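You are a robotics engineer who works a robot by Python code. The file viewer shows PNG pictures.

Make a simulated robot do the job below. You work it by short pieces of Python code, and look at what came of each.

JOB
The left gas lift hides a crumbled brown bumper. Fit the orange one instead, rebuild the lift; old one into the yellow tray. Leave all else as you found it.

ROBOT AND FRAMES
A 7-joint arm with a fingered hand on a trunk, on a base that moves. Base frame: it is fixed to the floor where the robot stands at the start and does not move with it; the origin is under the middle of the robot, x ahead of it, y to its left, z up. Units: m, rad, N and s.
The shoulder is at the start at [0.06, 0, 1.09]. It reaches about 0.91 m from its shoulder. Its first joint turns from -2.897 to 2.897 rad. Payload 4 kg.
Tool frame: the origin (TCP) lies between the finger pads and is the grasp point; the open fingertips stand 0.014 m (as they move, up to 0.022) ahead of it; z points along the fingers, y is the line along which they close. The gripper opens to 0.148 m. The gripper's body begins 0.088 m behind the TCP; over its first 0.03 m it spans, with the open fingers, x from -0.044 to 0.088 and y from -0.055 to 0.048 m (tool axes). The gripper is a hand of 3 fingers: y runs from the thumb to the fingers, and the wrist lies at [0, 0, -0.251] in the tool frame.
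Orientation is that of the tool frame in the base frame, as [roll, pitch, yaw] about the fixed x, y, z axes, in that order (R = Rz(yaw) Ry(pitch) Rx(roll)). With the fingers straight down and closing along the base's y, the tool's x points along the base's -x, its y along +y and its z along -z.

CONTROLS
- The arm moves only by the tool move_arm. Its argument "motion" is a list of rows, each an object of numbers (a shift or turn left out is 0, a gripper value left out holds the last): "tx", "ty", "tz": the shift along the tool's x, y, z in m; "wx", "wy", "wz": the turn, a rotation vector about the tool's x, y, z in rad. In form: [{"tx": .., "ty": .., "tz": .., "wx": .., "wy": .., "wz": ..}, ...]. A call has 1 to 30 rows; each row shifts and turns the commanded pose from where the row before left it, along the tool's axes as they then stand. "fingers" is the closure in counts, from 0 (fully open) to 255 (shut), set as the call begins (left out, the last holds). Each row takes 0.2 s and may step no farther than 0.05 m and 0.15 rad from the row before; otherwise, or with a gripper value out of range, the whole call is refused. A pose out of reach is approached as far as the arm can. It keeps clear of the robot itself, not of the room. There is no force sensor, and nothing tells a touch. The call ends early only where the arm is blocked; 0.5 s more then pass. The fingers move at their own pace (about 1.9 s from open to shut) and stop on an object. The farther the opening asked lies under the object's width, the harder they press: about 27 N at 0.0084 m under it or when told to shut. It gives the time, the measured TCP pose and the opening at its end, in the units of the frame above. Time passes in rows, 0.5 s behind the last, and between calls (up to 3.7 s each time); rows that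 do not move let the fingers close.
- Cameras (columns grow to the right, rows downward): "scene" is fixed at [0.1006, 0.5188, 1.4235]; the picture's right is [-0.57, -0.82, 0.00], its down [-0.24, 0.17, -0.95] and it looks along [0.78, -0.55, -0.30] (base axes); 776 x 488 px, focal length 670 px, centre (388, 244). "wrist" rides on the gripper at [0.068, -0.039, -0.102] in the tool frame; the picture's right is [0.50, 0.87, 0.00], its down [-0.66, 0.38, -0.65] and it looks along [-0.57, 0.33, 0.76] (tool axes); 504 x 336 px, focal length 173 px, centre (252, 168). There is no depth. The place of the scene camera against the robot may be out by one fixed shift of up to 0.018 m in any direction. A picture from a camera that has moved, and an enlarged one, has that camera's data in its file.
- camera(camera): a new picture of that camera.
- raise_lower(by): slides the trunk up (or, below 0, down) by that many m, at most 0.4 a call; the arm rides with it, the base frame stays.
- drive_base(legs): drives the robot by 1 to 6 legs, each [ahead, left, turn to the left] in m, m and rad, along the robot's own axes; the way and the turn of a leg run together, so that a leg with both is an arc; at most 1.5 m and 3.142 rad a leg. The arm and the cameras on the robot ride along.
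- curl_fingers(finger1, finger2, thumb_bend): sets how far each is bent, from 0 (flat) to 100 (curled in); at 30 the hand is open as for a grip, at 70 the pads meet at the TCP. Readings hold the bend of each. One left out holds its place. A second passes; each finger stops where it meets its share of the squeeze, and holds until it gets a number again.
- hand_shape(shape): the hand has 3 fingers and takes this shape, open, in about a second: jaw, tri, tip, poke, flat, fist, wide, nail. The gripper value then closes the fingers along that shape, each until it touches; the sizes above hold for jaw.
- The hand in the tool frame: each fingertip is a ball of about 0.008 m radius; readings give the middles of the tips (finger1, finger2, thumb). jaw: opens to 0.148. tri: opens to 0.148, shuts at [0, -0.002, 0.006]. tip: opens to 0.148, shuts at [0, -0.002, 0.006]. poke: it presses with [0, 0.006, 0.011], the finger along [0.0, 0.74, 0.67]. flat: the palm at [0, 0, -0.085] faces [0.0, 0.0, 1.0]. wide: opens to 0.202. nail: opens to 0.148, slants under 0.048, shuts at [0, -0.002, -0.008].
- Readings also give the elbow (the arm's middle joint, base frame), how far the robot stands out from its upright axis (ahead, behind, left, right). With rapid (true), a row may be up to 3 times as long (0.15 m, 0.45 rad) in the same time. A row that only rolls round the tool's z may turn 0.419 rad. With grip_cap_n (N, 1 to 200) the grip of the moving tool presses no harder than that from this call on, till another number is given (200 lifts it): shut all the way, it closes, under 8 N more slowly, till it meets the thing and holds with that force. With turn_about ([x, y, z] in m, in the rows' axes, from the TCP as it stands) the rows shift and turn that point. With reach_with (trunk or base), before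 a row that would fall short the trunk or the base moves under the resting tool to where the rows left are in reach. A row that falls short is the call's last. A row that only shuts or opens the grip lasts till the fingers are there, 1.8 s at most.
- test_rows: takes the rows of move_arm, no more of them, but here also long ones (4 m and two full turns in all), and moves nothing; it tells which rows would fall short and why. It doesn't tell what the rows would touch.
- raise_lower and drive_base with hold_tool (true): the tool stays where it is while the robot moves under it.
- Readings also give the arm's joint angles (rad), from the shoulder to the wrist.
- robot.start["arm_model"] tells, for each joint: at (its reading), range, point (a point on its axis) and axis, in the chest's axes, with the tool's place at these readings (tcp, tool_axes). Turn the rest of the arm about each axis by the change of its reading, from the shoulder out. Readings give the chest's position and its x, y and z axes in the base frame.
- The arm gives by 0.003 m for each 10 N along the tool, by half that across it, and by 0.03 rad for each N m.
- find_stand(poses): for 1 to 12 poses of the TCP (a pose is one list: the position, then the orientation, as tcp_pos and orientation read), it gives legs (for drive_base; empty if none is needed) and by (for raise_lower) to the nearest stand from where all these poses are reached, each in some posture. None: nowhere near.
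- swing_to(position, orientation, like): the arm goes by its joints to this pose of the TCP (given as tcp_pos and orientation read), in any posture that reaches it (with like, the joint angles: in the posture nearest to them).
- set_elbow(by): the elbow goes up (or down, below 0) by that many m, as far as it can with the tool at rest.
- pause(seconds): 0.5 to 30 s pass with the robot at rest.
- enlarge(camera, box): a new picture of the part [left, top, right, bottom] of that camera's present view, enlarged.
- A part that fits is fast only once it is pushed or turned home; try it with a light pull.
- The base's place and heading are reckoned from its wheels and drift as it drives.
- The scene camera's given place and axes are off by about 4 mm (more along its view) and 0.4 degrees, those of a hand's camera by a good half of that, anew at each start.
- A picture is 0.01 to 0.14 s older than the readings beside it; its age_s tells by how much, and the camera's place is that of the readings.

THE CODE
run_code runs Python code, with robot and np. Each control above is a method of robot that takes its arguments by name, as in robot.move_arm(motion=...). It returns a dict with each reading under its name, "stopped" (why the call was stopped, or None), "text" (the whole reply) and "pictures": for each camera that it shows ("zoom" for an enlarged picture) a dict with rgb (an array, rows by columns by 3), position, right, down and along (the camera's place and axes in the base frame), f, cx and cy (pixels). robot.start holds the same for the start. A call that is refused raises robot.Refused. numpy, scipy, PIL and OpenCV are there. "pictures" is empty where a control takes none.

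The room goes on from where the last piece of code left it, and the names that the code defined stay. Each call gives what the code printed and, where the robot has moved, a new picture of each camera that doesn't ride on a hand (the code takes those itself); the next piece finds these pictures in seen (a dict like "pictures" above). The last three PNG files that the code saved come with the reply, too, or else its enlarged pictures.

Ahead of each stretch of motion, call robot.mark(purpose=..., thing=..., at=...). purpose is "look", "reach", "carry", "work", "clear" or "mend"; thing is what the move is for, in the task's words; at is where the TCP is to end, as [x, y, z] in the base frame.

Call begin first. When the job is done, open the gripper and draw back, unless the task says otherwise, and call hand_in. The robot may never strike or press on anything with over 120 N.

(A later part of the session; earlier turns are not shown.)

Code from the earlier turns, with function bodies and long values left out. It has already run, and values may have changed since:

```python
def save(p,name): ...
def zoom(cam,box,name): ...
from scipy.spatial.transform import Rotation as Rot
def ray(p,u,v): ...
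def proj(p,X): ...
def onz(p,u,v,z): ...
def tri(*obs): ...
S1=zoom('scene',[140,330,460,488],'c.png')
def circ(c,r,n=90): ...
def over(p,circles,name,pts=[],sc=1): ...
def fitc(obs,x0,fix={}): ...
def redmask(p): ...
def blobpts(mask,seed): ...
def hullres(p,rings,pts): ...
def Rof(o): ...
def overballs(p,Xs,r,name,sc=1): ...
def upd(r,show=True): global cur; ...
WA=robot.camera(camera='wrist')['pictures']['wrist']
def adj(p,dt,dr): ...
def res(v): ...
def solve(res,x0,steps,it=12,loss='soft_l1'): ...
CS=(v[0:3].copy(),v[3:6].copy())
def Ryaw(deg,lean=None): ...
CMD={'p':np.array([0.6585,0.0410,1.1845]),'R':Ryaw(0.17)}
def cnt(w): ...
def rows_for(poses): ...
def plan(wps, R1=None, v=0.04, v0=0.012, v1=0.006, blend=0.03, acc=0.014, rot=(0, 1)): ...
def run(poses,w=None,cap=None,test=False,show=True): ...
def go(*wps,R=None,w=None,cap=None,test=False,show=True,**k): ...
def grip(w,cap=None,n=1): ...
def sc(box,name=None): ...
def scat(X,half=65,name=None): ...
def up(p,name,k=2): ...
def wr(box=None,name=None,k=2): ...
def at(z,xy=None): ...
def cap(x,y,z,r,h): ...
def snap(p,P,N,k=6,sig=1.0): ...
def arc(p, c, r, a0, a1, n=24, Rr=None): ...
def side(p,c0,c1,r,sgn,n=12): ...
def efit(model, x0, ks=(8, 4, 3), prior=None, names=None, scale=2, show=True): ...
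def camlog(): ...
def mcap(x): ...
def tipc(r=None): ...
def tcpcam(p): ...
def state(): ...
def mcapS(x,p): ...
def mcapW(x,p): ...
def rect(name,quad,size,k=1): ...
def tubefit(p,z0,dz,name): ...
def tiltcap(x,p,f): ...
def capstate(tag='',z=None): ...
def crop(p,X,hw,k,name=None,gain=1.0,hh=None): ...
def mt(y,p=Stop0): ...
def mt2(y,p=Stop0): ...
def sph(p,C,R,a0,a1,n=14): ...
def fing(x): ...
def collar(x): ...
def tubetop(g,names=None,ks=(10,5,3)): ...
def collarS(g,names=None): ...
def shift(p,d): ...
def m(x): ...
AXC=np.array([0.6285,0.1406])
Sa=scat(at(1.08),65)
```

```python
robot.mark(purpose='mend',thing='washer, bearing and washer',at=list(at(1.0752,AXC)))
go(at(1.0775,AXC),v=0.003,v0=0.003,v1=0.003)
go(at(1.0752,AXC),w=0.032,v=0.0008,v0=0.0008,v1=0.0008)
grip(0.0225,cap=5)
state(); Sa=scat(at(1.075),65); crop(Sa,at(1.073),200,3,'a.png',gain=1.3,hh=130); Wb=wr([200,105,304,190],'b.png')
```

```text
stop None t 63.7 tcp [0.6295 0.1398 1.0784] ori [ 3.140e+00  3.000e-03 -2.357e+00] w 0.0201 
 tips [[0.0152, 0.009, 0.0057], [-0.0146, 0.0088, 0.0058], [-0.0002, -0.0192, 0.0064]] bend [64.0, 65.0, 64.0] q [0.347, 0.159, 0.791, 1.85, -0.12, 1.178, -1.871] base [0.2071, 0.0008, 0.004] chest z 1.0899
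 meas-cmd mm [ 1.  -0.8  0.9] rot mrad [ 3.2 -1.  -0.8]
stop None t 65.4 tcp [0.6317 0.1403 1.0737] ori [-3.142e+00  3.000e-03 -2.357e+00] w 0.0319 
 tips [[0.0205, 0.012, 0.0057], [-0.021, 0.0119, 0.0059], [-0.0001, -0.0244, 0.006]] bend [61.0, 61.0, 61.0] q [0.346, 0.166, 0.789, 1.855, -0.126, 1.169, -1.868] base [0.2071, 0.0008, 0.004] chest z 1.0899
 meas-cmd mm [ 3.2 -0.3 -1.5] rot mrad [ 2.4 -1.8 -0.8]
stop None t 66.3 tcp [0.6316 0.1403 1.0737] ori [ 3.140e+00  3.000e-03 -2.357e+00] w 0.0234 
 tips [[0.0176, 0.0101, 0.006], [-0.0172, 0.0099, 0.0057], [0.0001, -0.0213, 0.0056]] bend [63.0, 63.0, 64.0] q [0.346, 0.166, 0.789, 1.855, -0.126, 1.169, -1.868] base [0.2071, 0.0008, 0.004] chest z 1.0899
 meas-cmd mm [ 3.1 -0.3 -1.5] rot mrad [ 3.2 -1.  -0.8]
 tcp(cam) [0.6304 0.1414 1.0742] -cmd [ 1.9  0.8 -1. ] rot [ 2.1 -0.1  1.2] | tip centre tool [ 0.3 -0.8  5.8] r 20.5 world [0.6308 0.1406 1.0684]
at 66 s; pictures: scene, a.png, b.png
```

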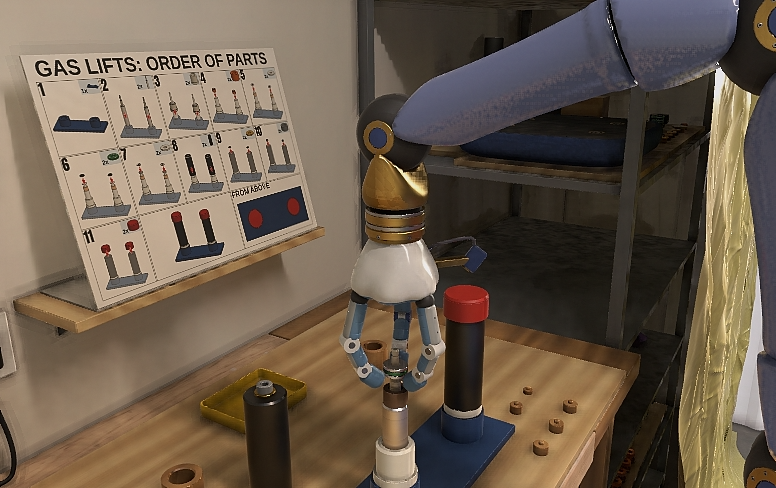

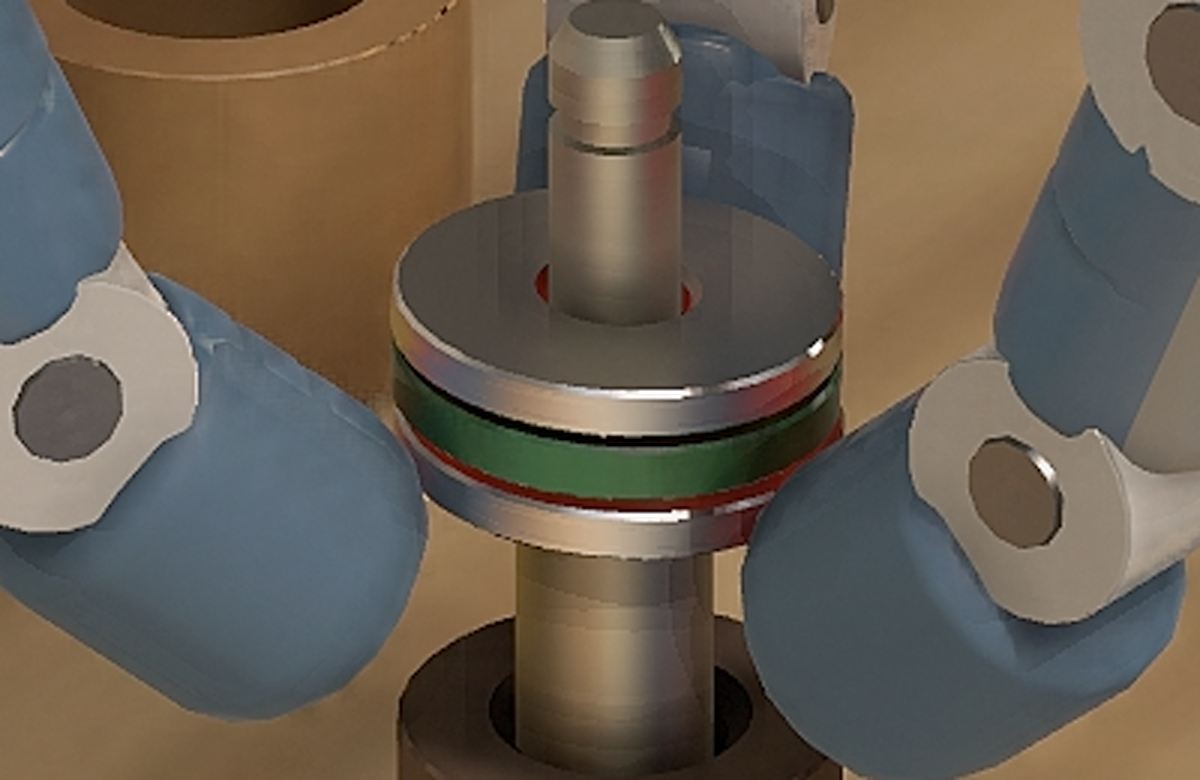

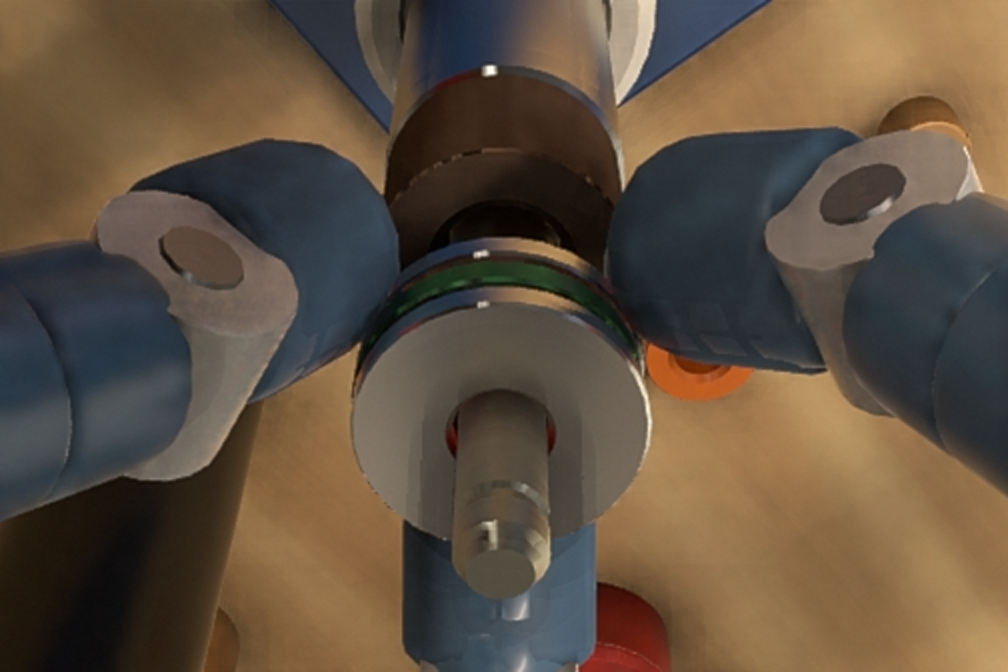

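```python
robot.mark(purpose='carry',thing='washer, bearing and washer',at=list(at(1.094,AXC)))
go(at(1.094,AXC),v=0.005,v0=0.003,v1=0.004,acc=0.003)
state(); Sa=scat(at(1.09),65); crop(Sa,at(1.09),200,3,'a.png',gain=1.3,hh=130); Wb=wr([200,105,304,190],'b.png')
```

```text
stop None t 67.6 tcp [0.6312 0.1414 1.0938] ori [-3.142e+00  3.000e-03 -2.357e+00] w 0.0219 
 tips [[0.0171, 0.01, 0.0067], [-0.0172, 0.0099, 0.0057], [0.0005, -0.0185, 0.0061]] bend [64.0, 64.0, 64.0] q [0.351, 0.145, 0.789, 1.813, -0.106, 1.223, -1.883] base [0.2071, 0.0008, 0.004] chest z 1.0899
 meas-cmd mm [ 2.7  0.8 -0.2] rot mrad [ 2.4 -1.8 -0.8]
 tcp(cam) [0.6309 0.1408 1.0922] -cmd [ 2.4  0.2 -1.8] rot [ 3.3 -1.3  0.2] | tip centre tool [-0.   0.9  6.2] r 19.4 world [0.6303 0.1415 1.086 ]
at 68 s; pictures: scene, a.png, b.png
```

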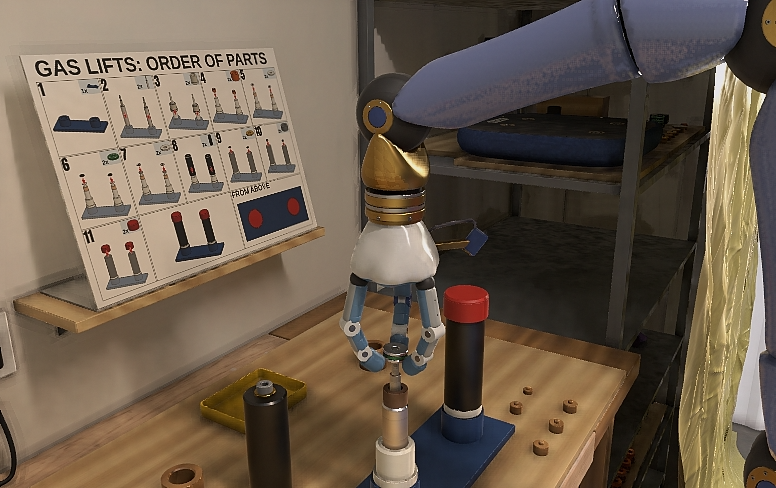

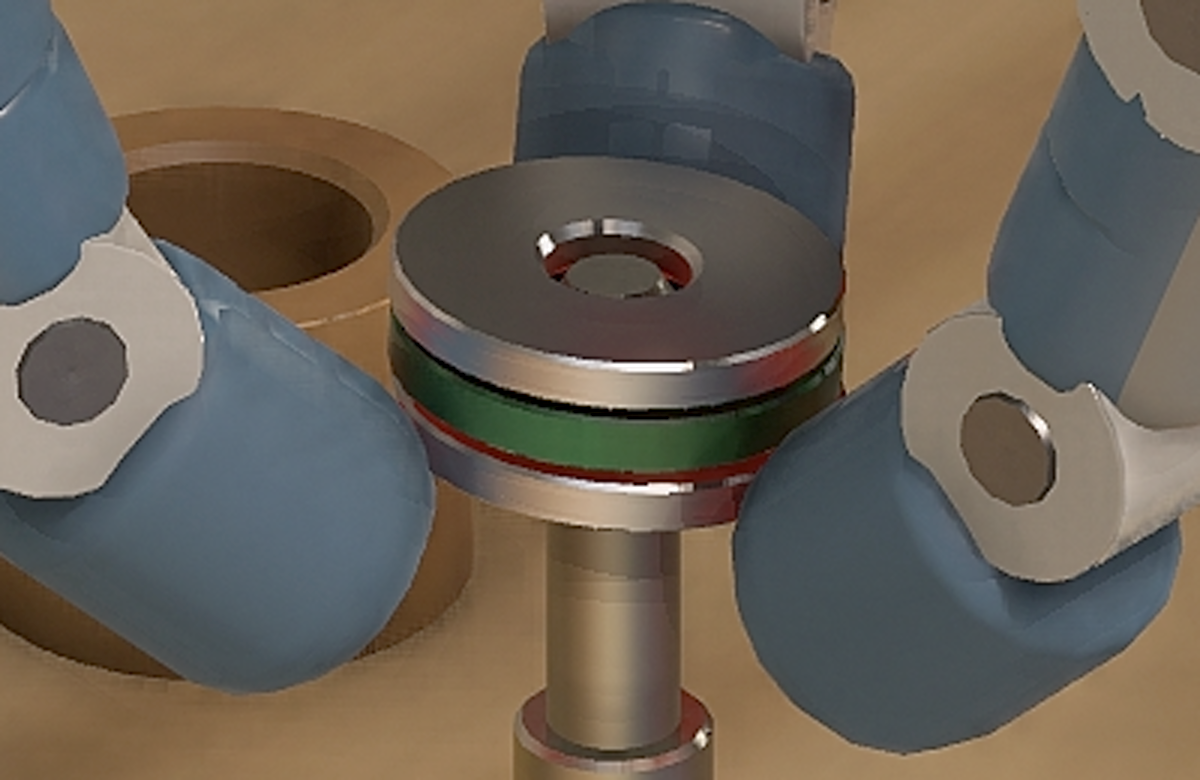

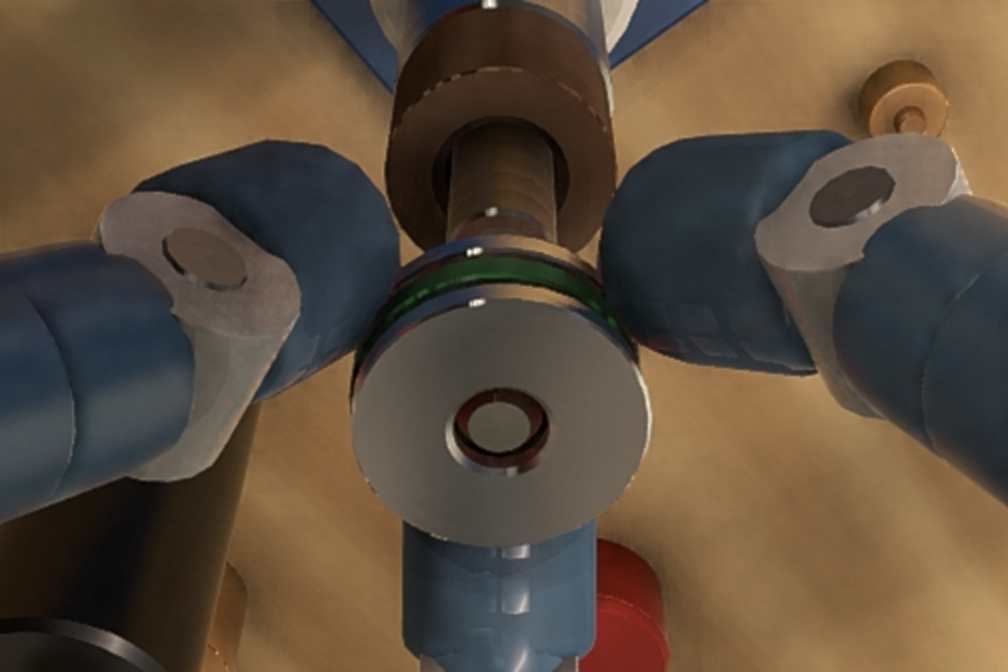

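```python
P1=np.array([0.5245,0.129]); STKCMD=AXC.copy()
robot.mark(purpose='carry',thing='washer, bearing and washer',at=list(at(0.909,P1)))
go(at(1.142,AXC),at(1.135,P1+[.015,.002]),at(1.04,P1),at(0.942,P1),v=0.028,v0=0.006,v1=0.005,acc=0.007,blend=[.016,.035,.03])
state(); Wb=wr([200,85,304,190],'a.png'); Wp=wr(None,'b.png')
```

```text
stop None t 71.2 tcp [0.5259 0.1293 0.9423] ori [-3.142e+00  2.000e-03 -2.354e+00] w 0.0218 
 tips [[0.0161, 0.0093, 0.0063], [-0.0157, 0.0086, 0.0056], [0.0005, -0.0185, 0.0061]] bend [64.0, 64.0, 64.0] q [0.37, 0.103, 0.859, 2.403, -0.12, 0.672, -1.775] base [0.2071, 0.0008, 0.004] chest z 1.0905
 meas-cmd mm [1.4 0.3 0.3] rot mrad [ 1.7 -1.1  2.2]
 tcp(cam) [0.5263 0.1302 0.9413] -cmd [ 1.8  1.2 -0.7] rot [ 1.8 -1.1  0.6] | tip centre tool [ 0.4 -0.2  6. ] r 18.3 world [0.5261 0.1298 0.9353]
at 71 s; pictures: scene, a.png, b.png
```

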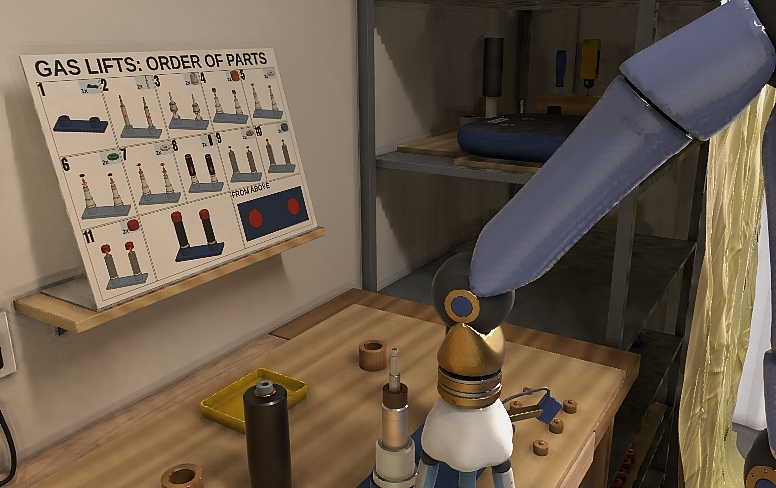

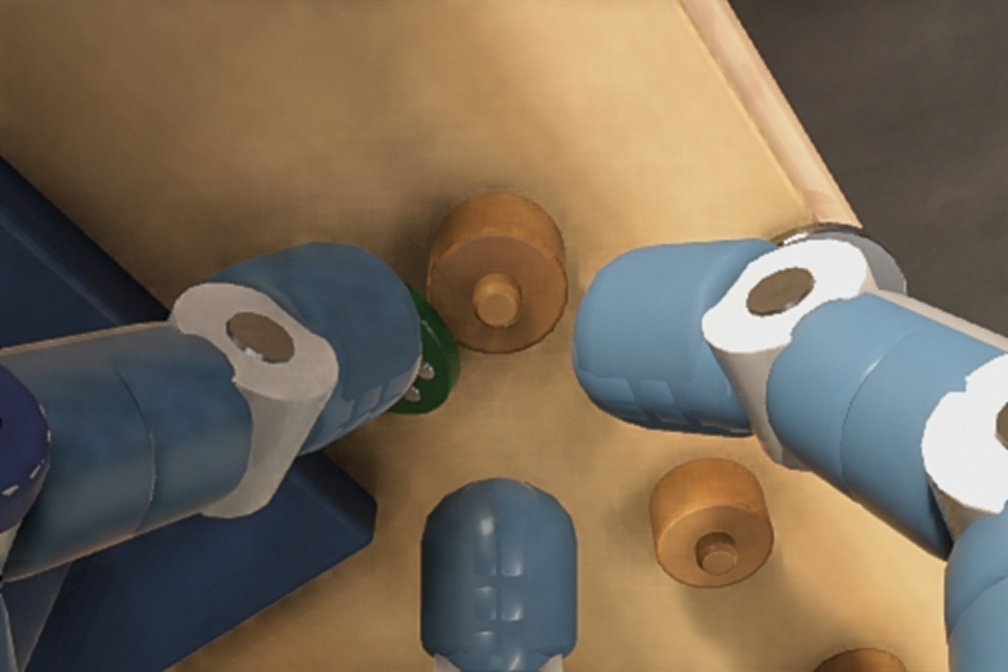

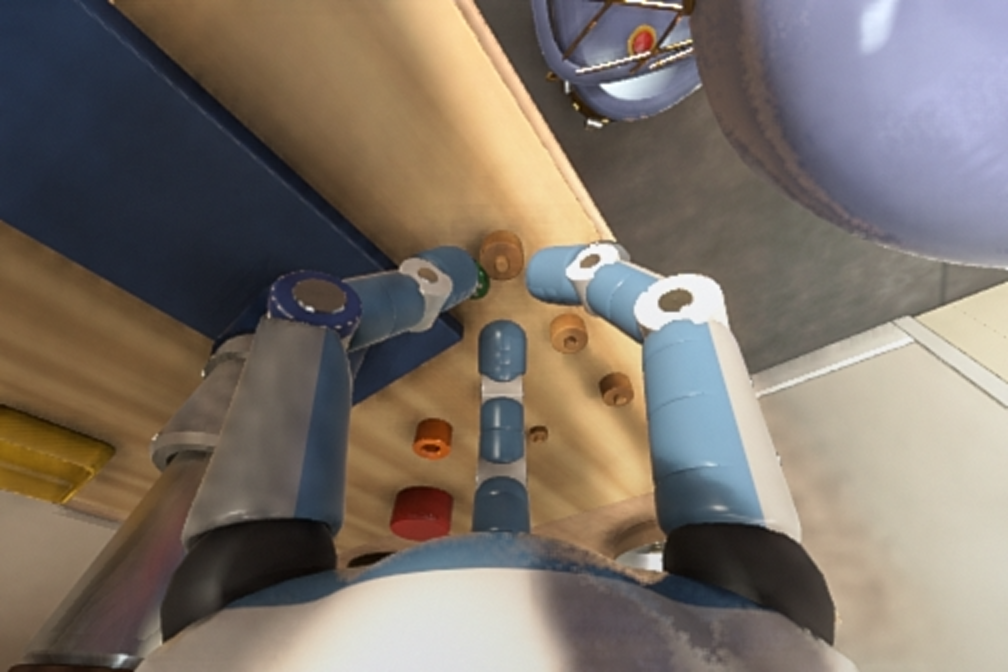

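```python
Wp=wr(None); Wa=wr([250,85,340,160],'a.png'); Wb=wr([190,100,270,175],'b.png'); Sa=sc([330,330,660,488],'c.png')
print('washer',onz(Wp,303,131,0.895).round(4),'bearing',onz(Wp,234,140,0.897).round(4))
print('edge',[onz(Wp,u/2,v_/2,0.8925).round(4) for u,v_ in [(457,0),(540,140),(595,235)]],[onz(Wp,u/2,v_/2,0.888).round(4) for u,v_ in [(472,0),(610,240)]])
```

```text
washer [0.4792 0.147  0.895 ] bearing [0.5464 0.1382 0.897 ]
edge [array([0.5177, 0.0425, 0.8925]), array([0.4999, 0.0879, 0.8925]), array([0.4827, 0.133 , 0.8925])] [array([0.5134, 0.0434, 0.888 ]), array([0.4753, 0.1397, 0.888 ])]
at 71 s; pictures: a.png, b.png, c.png
```

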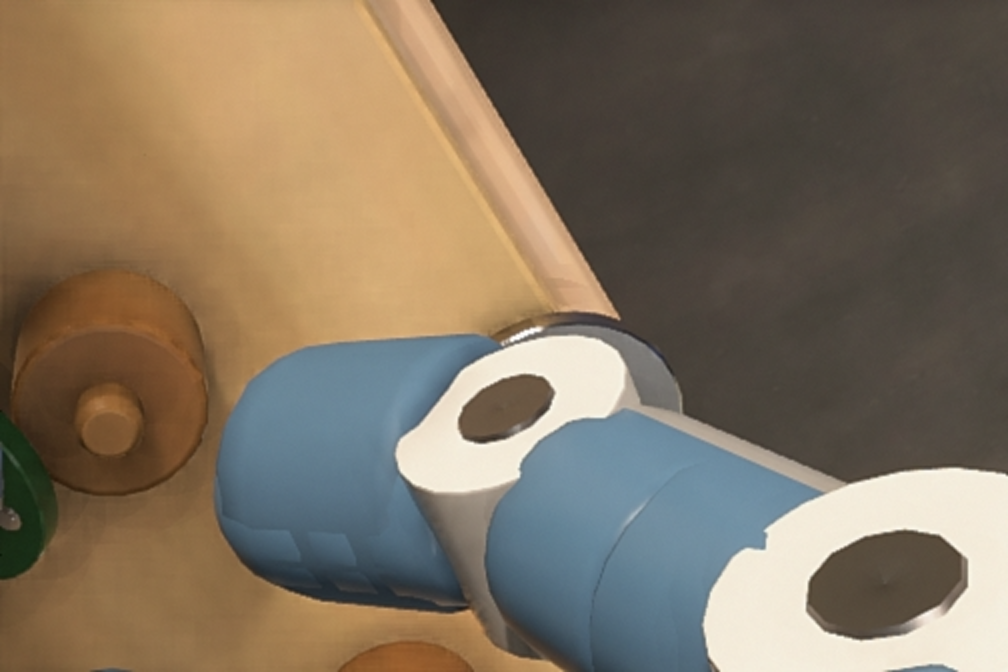

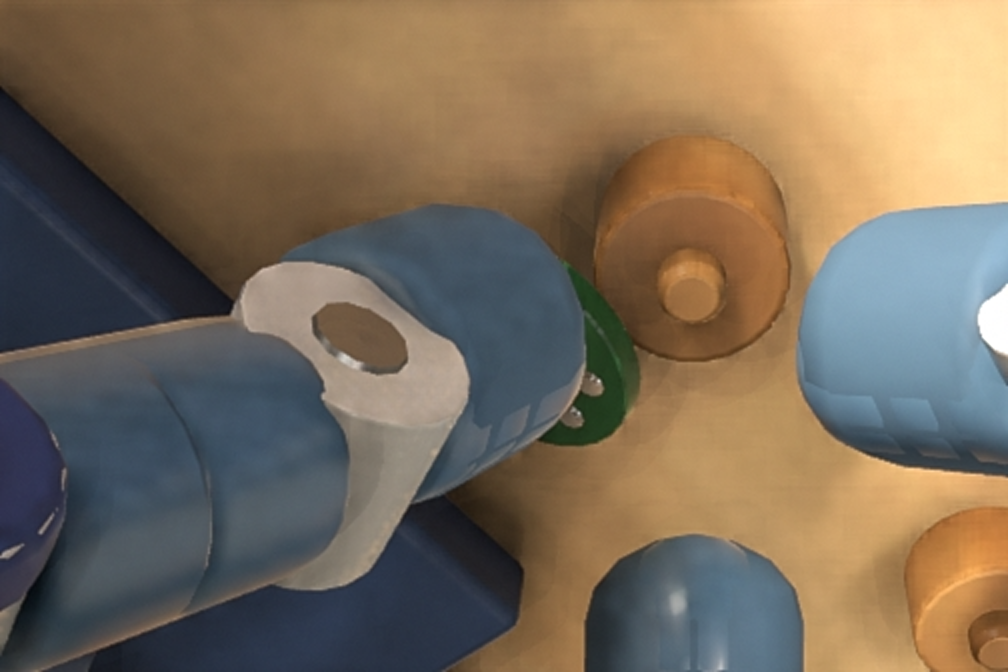

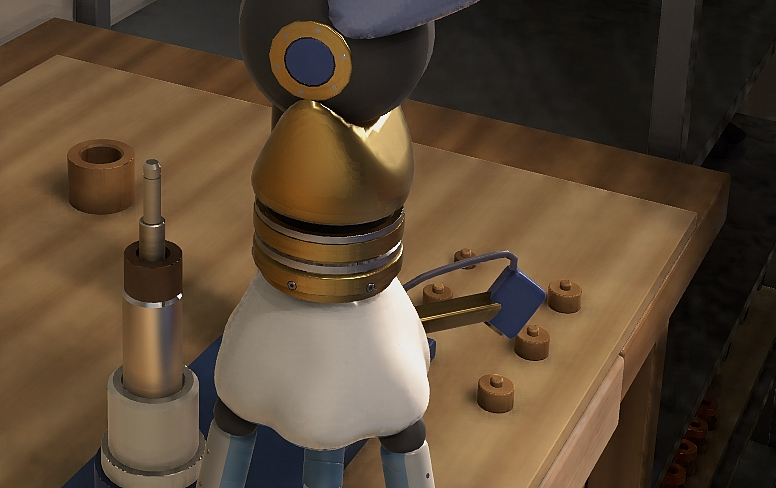

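```python
robot.mark(purpose='mend',thing='fallen washers and bearing',at=list(at(0.965,P1)))
go(at(0.965,P1),w=0.12,cap=25,v=0.005,v0=0.005,v1=0.004)
grip(0.12)
state(); Wp=wr(None,'b.png'); Wb=wr([195,70,325,160],'a.png')
```

```text
stop None t 72.7 tcp [0.5246 0.1301 0.965 ] ori [ 3.140e+00  3.000e-03 -2.356e+00] w 0.1157 
 tips [[0.0589, 0.0337, 0.0055], [-0.0595, 0.0343, 0.0061], [-0.0004, -0.0681, 0.006]] bend [38.0, 38.0, 39.0] q [0.396, 0.016, 0.864, 2.377, -0.014, 0.752, -1.876] base [0.2071, 0.0008, 0.004] chest z 1.0905
 meas-cmd mm [0.1 1.1 0. ] rot mrad [ 3.2 -1.   0.2]
stop None t 72.9 tcp [0.5245 0.1301 0.9651] ori [ 3.140e+00  3.000e-03 -2.356e+00] w 0.1177 
 tips [[0.0589, 0.0337, 0.0055], [-0.0595, 0.0343, 0.0061], [-0.0004, -0.0681, 0.006]] bend [38.0, 38.0, 39.0] q [0.396, 0.016, 0.864, 2.377, -0.014, 0.752, -1.874] base [0.2071, 0.0008, 0.004] chest z 1.0905
 meas-cmd mm [0.  1.1 0.1] rot mrad [ 3.2 -1.   0.2]
 tcp(cam) [0.525  0.1302 0.9649] -cmd [ 0.5  1.2 -0.1] rot [ 3.7 -1.8 -0.6] | tip centre tool [-0.5  0.1  5.9] r 68.2 world [0.5253 0.1306 0.959 ]
at 73 s; pictures: scene, b.png, a.png
```

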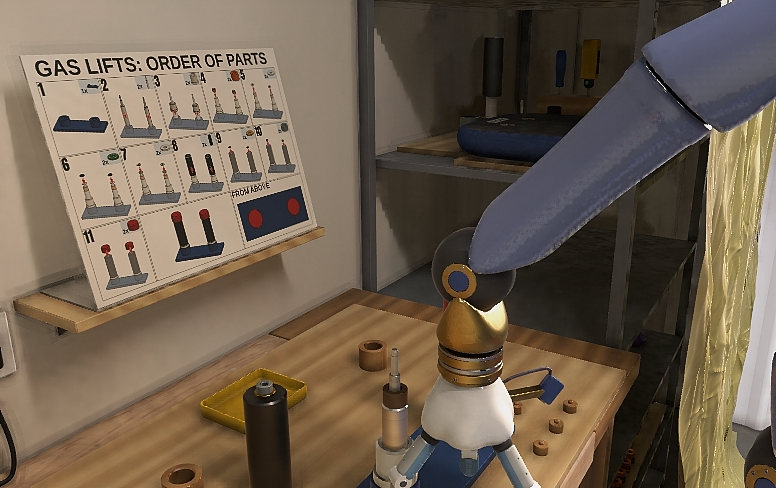

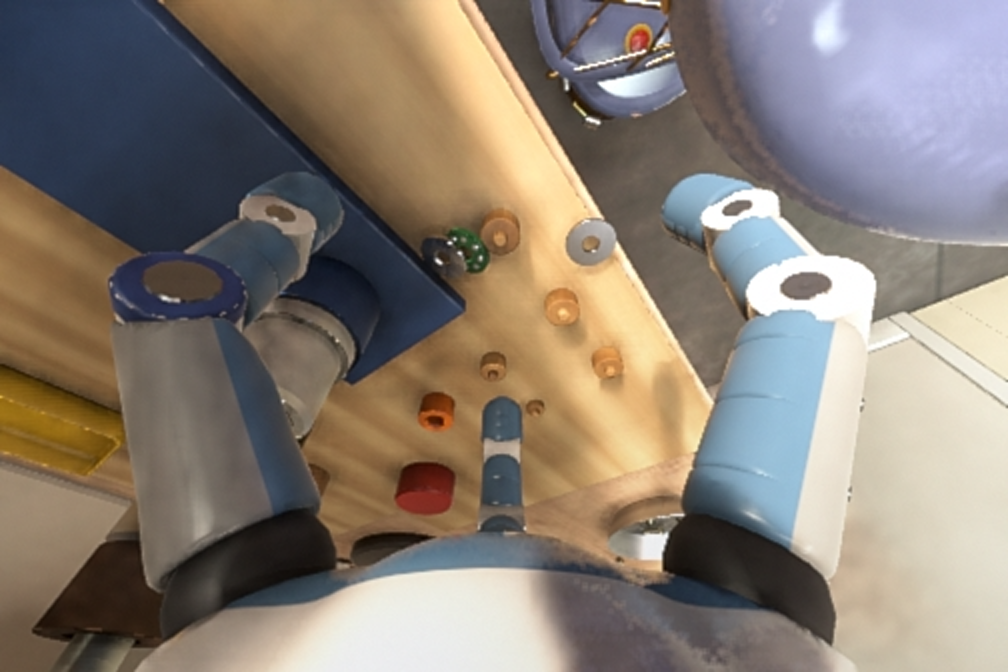

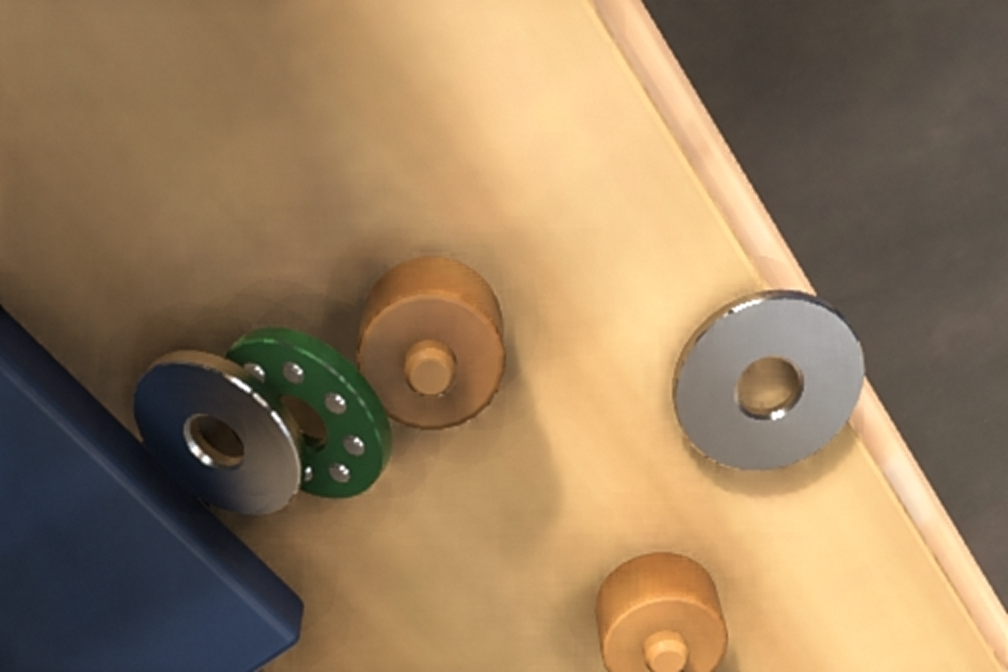

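```python
WF1=wr([205,100,270,145],'a.png'); WF2=wr([265,98,325,140],'b.png'); WF0=wr(None)
def ellfit(p,pts,r,x0,prior=None):
    # tilted circle of radius r through picture points; x=(c, rx, ry)
    def res(x):
        Rr=Rot.from_rotvec([x[3],x[4],0]).as_matrix(); t=np.linspace(0,2*np.pi,2000); P=proj(p,x[:3]+r*np.c_[np.cos(t),np.sin(t),0*t]@Rr.T); cc=proj(p,x[:3]); out=[]
        for q in pts:
            i=np.linalg.norm(P-q,axis=1).argmin(); T=P[(i+1)%1999]-P[i-1]; N=np.array([T[1],-T[0]])/np.linalg.norm(T); out.append((P[i]-q)@N)
        return np.array(out) if prior is None else np.r_[out,(x-x0)/prior]
    s=solve(res,np.array(x0,float),2e-5,it=30,loss='linear'); return s.x,np.std(s.fun)
xp=efit(lambda x:[(WF1,arc(WF1,x[:3],x[3],60,300,30)),(WF1,arc(WF1,x[:3]-[0,0,x[4]],x[3],-60,60)),(WF1,arc(WF1,x[:3]+[0,0,x[5]],.0022,90,270,10))],[.5252,.1306,.9035,.010,.011,.0042],ks=(14,6,3),prior=[1,1,1e-5,1,1,1],names=['c.png'])
xa=efit(lambda x:[(WF2,arc(WF2,[x[0],x[1],.8952],x[2],70,290,40)),(WF2,arc(WF2,[x[0],x[1],.8929],x[2],-50,50,20))],np.r_[onz(Wb,770/2,388/2,.8955)[:2],.0137],ks=(10,5,3))
print('plate side',[onz(Wb,u/2,v_/2,0.9035).round(4) for u,v_ in [(0,362),(298,640)]],'bottom',[onz(Wb,u/2,v_/2,0.8925).round(4) for u,v_ in [(0,306),(303,600)]])
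print('board edge',[onz(Wb,u/2,v_/2,0.8925).round(4) for u,v_ in [(590,0),(762,288),(990,665)]])
for p in(WF1,WF2): print(p['f'],p['cx'],p['cy'],p['position'])
```

```text
fit [ 0.52476  0.12797  0.9035   0.01039 -0.00139  0.00643] med res px 0.86 p80 1.93
 fit [0.48117 0.14836 0.01351] med res px 0.25 p80 0.56
plate side [array([0.5822, 0.1132, 0.9035]), array([0.5588, 0.1681, 0.9035])] bottom [array([0.5835, 0.1096, 0.8925]), array([0.559 , 0.1681, 0.8925])]
board edge [array([0.4965, 0.0935, 0.8925]), array([0.4801, 0.1346, 0.8925]), array([0.449 , 0.2116, 0.8925])]
1290.4 360.3 507.7 [0.504  0.0544 1.0679]
1382.6 -92.0 560.0 [0.504  0.0544 1.0679]
at 73 s; pictures: a.png, b.png, c.png
```

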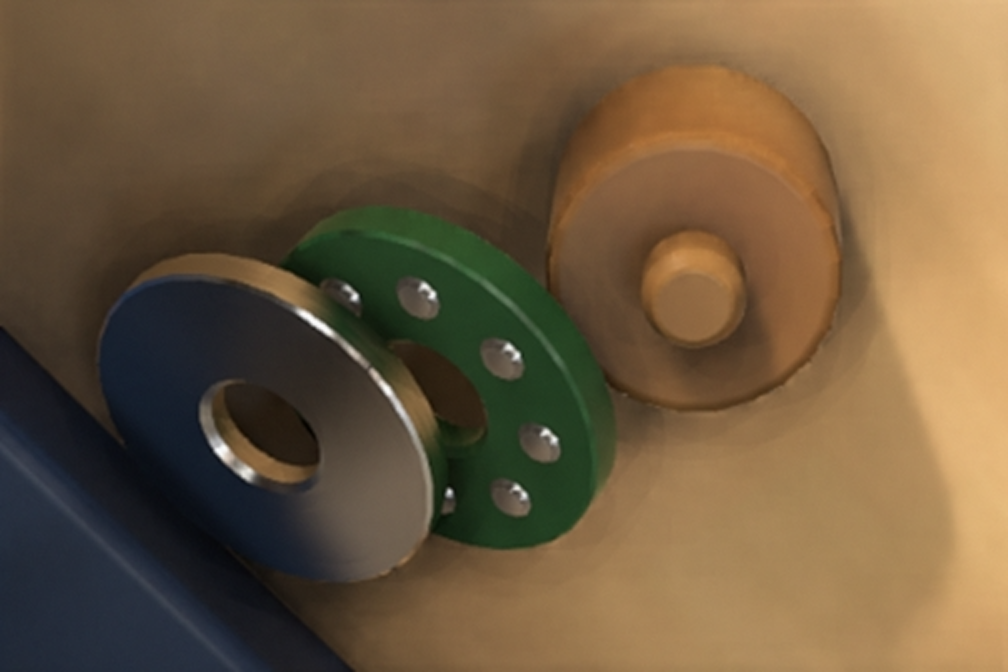

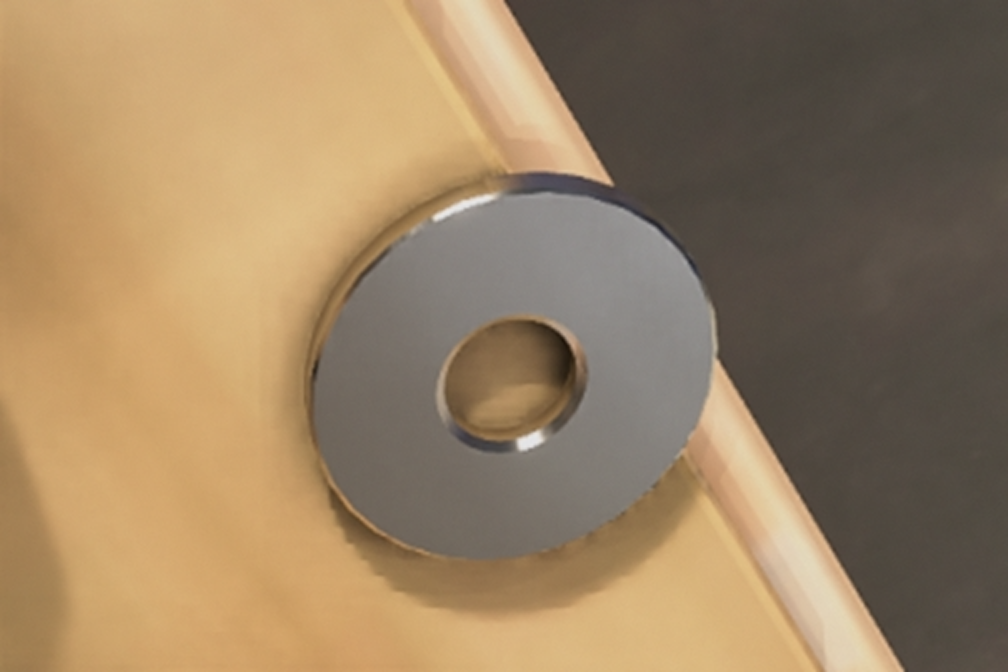

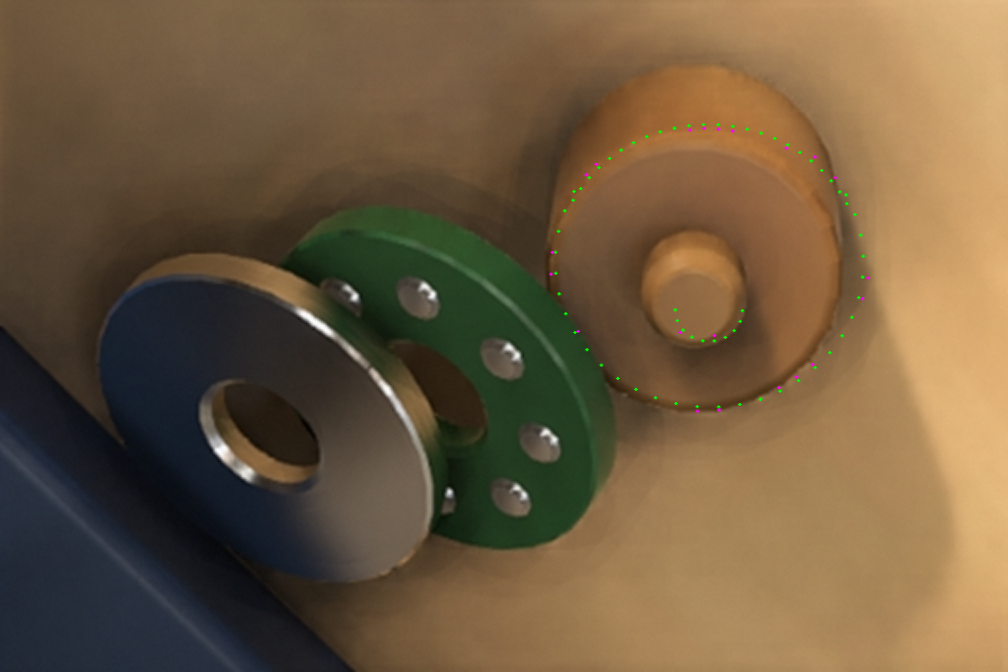

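```python
pB=np.array([(100,365),(113,308),(160,277),(220,280),(300,315),(370,375),(420,450),(433,520),(405,565),(350,581),(280,570),(200,520),(130,445)])/2
pG=np.array([(287,262),(330,232),(400,232),(480,272),(550,340),(592,420),(596,490),(560,538),(500,548),(440,535)])/2
ax=np.array([-0.385,0.923])
for nm,pts,g in(('B',pB,onz(WF1,131,215,.903)),('G',pG,onz(WF1,217,195,.903))):
    for sgn in(1,-1):
        x,e=ellfit(WF1,pts,.0133,np.r_[g,sgn*0.5*ax]); n=Rot.from_rotvec([x[3],x[4],0]).as_matrix()[:,2]
        print(nm,x.round(4),'tilt',np.degrees(np.hypot(x[3],x[4])).round(1),'normal az',np.degrees(np.arctan2(n[1],n[0])).round(),e.round(2))
print('peg',onz(WF1,695/2,307/2,.9077).round(4),onz(WF1,696/2,270/2,.9035).round(4))
print('orange',onz(WF0,436/2,419/2,.9105).round(4))
print('tray',[onz(adj(S1,*CS),*q,0.912).round(3) for q in [(147,283),(293,196),(408,233),(265,331)]])
print('trayA',[onz(WA,u/2,v_/2,0.912).round(3) for u,v_ in [(448,340),(447,383),(527,391),(537,346)]])
```

```text
B [ 0.5583  0.1319  0.904  -0.1074  0.471 ] tilt 27.7 normal az 13.0 0.51
B [ 0.5576  0.1315  0.9036  0.8485 -1.1399] tilt 81.4 normal az -143.0 0.51
G [ 0.546   0.1323  0.9033 -0.0666  0.5252] tilt 30.3 normal az 7.0 0.37
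G [ 0.5452  0.1319  0.9029  0.7978 -1.0675] tilt 76.4 normal az -143.0 0.37
peg [0.5259 0.1285 0.9077] [0.5257 0.1279 0.9035]
orange [0.6119 0.2549 0.9105]
tray [array([0.955, 0.252, 0.912]), array([1.005, 0.135, 0.912]), array([0.919, 0.097, 0.912]), array([0.867, 0.216, 0.912])]
trayA [array([0.921, 0.1  , 0.912]), array([1.008, 0.137, 0.912]), array([0.959, 0.261, 0.912]), array([0.866, 0.218, 0.912])]
at 73 s; pictures: none, as the robot has not moved
```

```python
robot.mark(purpose='reach',thing='crumbled brown bumper',at=list(at(1.0535,AXC)))
go(at(1.145,P1),at(1.145,AXC),at(1.0535,AXC),w=0.044,v0=0.012,v1=0.004,blend=[.04,.02])
state(); Sa=scat(at(1.055),65,'a.png'); Wb=wr([200,105,304,200],'b.png')
```

```text
stop None t 75.7 tcp [0.6325 0.1406 1.0527] ori [ 3.140e+00  1.000e-03 -2.356e+00] w 0.0438 
 tips [[0.0257, 0.0155, 0.0062], [-0.0261, 0.0152, 0.0058], [0.0002, -0.0297, 0.0063]] bend [58.0, 58.0, 58.0] q [0.417, 0.213, 0.885, 1.901, -0.182, 1.11, -1.817] base [0.2071, 0.0008, 0.004] chest z 1.0909
 meas-cmd mm [ 4.   0.  -0.8] rot mrad [1.8 0.4 0.2]
 tcp(cam) [0.6307 0.1394 1.053 ] -cmd [ 2.2 -1.2 -0.5] rot [ 0.6  0.3 -0.2] | tip centre tool [-0.1  0.3  6.1] r 30.0 world [0.6306 0.1397 1.0469]
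at 76 s; pictures: scene, a.png, b.png
```

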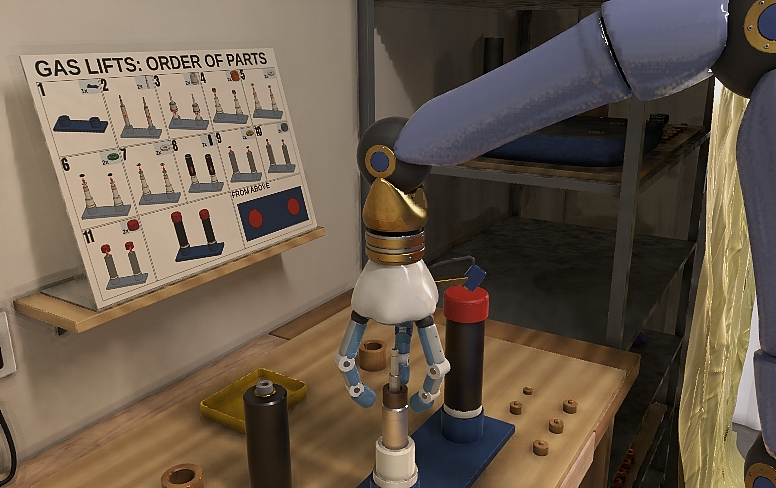

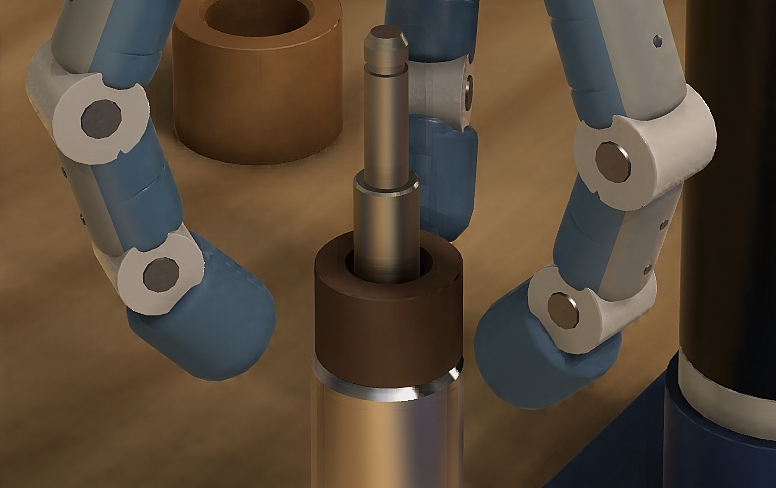

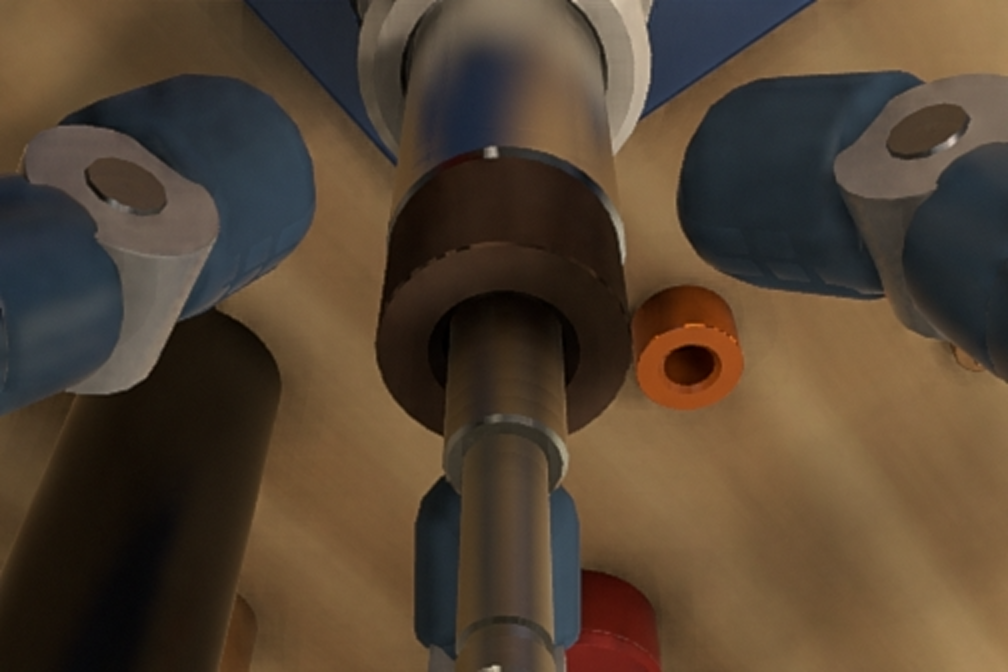

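```python
go(at(1.0515,AXC+[-.0007,.0004]),w=0.034)
grip(0,cap=6)
state(); Wb=wr([200,105,304,200],'b.png')
robot.mark(purpose='carry',thing='crumbled brown bumper',at=[0.925,0.172,0.917])
go(at(1.128,CMD['p']),v=0.016,v0=0.004,v1=0.01,acc=0.006)
state(); Sa=scat(at(1.11),65,'a.png'); Wb=wr([200,105,304,200],'c.png')
```

```text
stop None t 76.4 tcp [0.6314 0.1413 1.0513] ori [ 3.140e+00  3.000e-03 -2.356e+00] w 0.0347 
 tips [[0.0201, 0.0124, 0.0059], [-0.0197, 0.0112, 0.0039], [-0.0006, -0.0238, 0.0045]] bend [62.0, 62.0, 61.0] q [0.417, 0.215, 0.885, 1.902, -0.182, 1.105, -1.815] base [0.2071, 0.0008, 0.004] chest z 1.0909
 meas-cmd mm [ 3.6  0.3 -0.2] rot mrad [ 3.2 -1.   0.2]
stop None t 77.5 tcp [0.6315 0.1414 1.051 ] ori [ 3.140e+00  3.000e-03 -2.356e+00] w 0.0222 
 tips [[0.0164, 0.009, 0.0062], [-0.0157, 0.0088, 0.0056], [-0.0001, -0.0177, 0.0059]] bend [64.0, 64.0, 64.0] q [0.417, 0.215, 0.885, 1.904, -0.183, 1.105, -1.815] base [0.2071, 0.0008, 0.004] chest z 1.0909
 meas-cmd mm [ 3.7  0.4 -0.5] rot mrad [ 3.2 -1.   0.2]
 tcp(cam) [0.6318 0.1411 1.0511] -cmd [ 4.   0.1 -0.4] rot [ 3.8 -1.3 -0.5] | tip centre tool [0.4 0.4 5.9] r 18.1 world [0.6312 0.1412 1.0452]
stop None t 79.2 tcp [0.6322 0.139  1.1279] ori [-3.142e+00  3.000e-03 -2.356e+00] w 0.0218 
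 tips [[0.0164, 0.009, 0.0062], [-0.0157, 0.0088, 0.0056], [-0.0005, -0.0195, 0.0055]] bend [64.0, 64.0, 64.0] q [0.447, 0.131, 0.89, 1.731, -0.103, 1.325, -1.89] base [0.2071, 0.0008, 0.004] chest z 1.0909
 meas-cmd mm [ 4.4 -2.  -0.1] rot mrad [ 2.4 -1.8  0.2]
 tcp(cam) [0.6293 0.1391 1.1283] -cmd [ 1.5 -1.9  0.3] rot [ 2.9 -1.8  0.3] | tip centre tool [ 0.4 -0.8  5.8] r 18.7 world [0.6295 0.1382 1.1225]
at 79 s; pictures: scene, b.png, a.png, c.png
```

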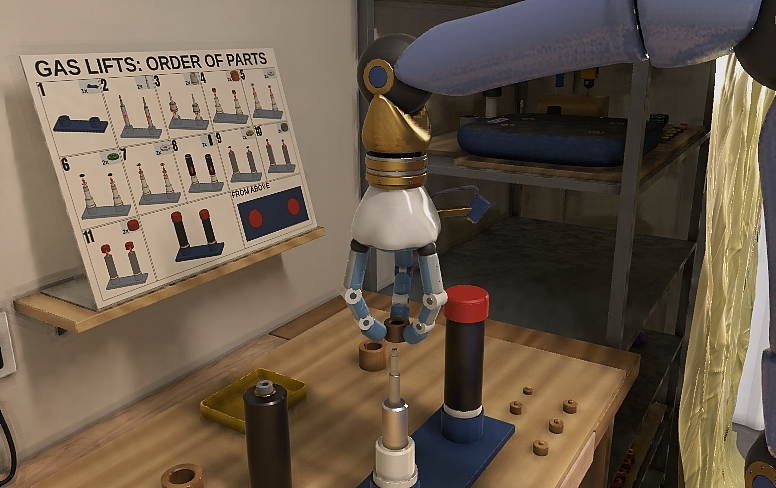

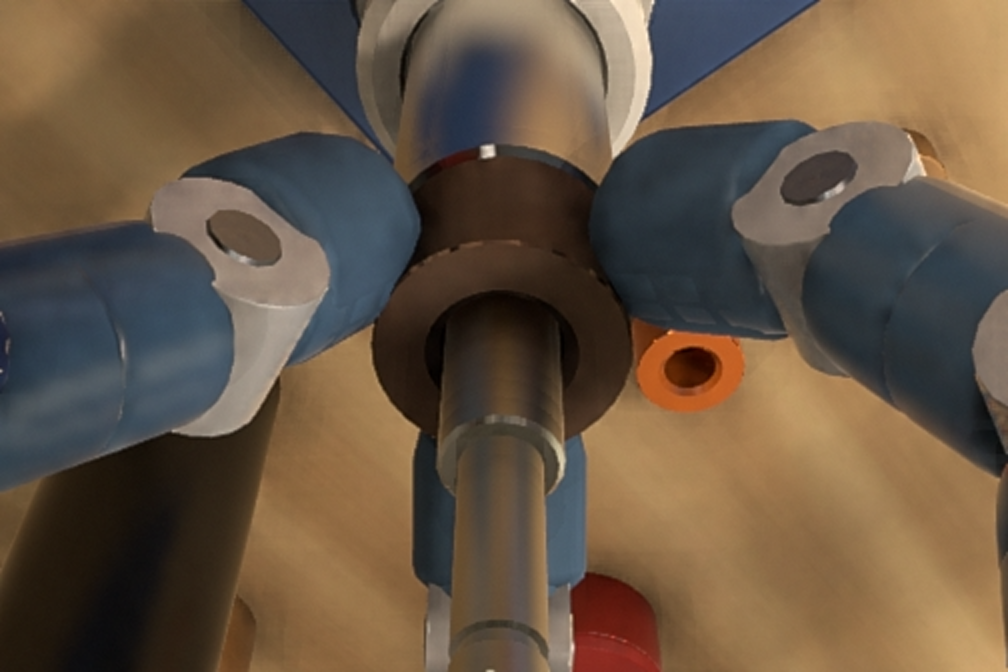

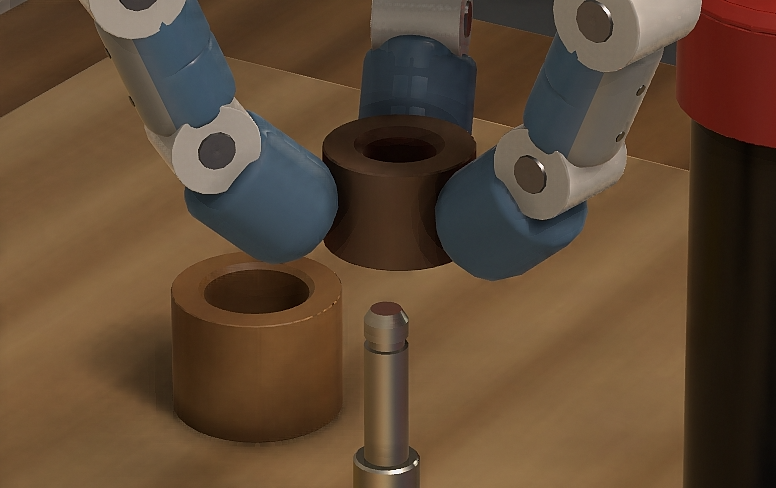

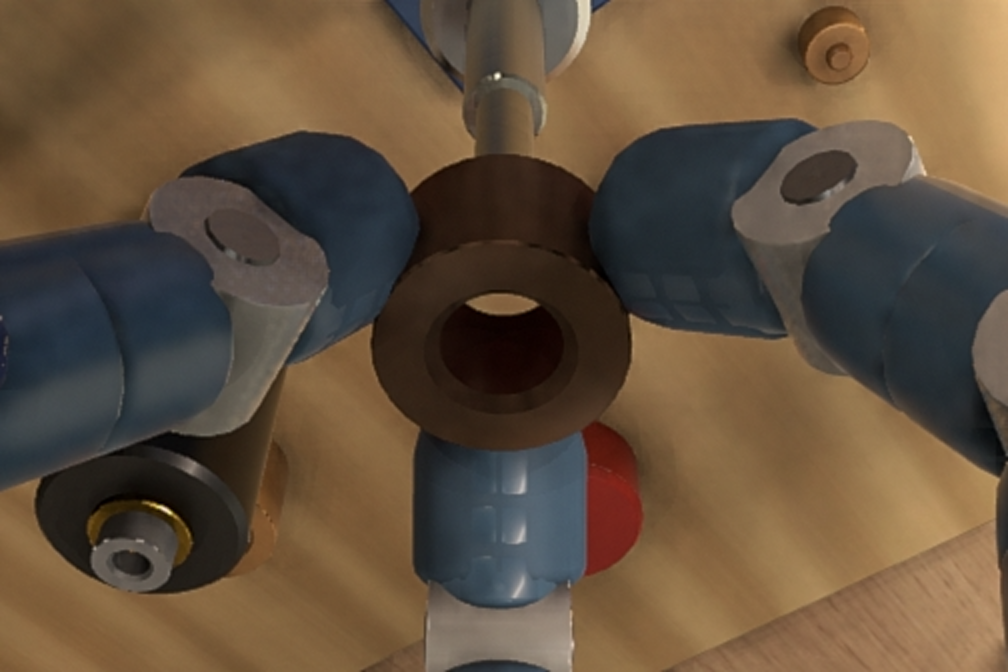

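```python
az=np.radians(15); RL=Ryaw(45,np.radians(16)*np.array([np.sin(az),-np.cos(az),0]))
TR=np.array([0.936,0.178])
wps=[at(1.14,[0.70,0.14]),at(1.06,[0.885,0.16]),at(0.945,TR)]
print(go(*wps,R=RL,rot=(.1,.85),blend=[.04,.06],test=True))
go(*wps,R=RL,rot=(.1,.85),blend=[.04,.06],v0=.012,v1=.006)
state(); Sa=scat(at(0.93,TR),90,'a.png'); Wb=wr([150,60,354,230],'b.png')
```

```text
every row is in reach
fingertips at the last pose, as now bent (base frame): [[0.921, 0.173, 0.934], [0.944, 0.196, 0.942], [0.953, 0.165, 0.942]]
stop None t 82.3 tcp [0.9374 0.1789 0.9439] ori [-2.999  0.237 -2.338] w 0.0214 
 tips [[0.0164, 0.009, 0.0062], [-0.0157, 0.0088, 0.0056], [-0.0005, -0.0195, 0.0055]] bend [64.0, 64.0, 64.0] q [-0.019, 1.072, 0.621, 0.85, -0.621, 1.08, -1.847] base [0.2071, 0.0008, 0.004] chest z 1.0909
 meas-cmd mm [ 1.4  0.9 -1.1] rot mrad [-3.   2.7  0.9]
 tcp(cam) [0.9367 0.1788 0.9426] -cmd [ 0.7  0.8 -2.4] rot [-4.3  2.9  2.5] | tip centre tool [ 0.4 -0.8  5.8] r 18.7 world [0.9385 0.1783 0.9371]
at 82 s; pictures: scene, a.png, b.png
```

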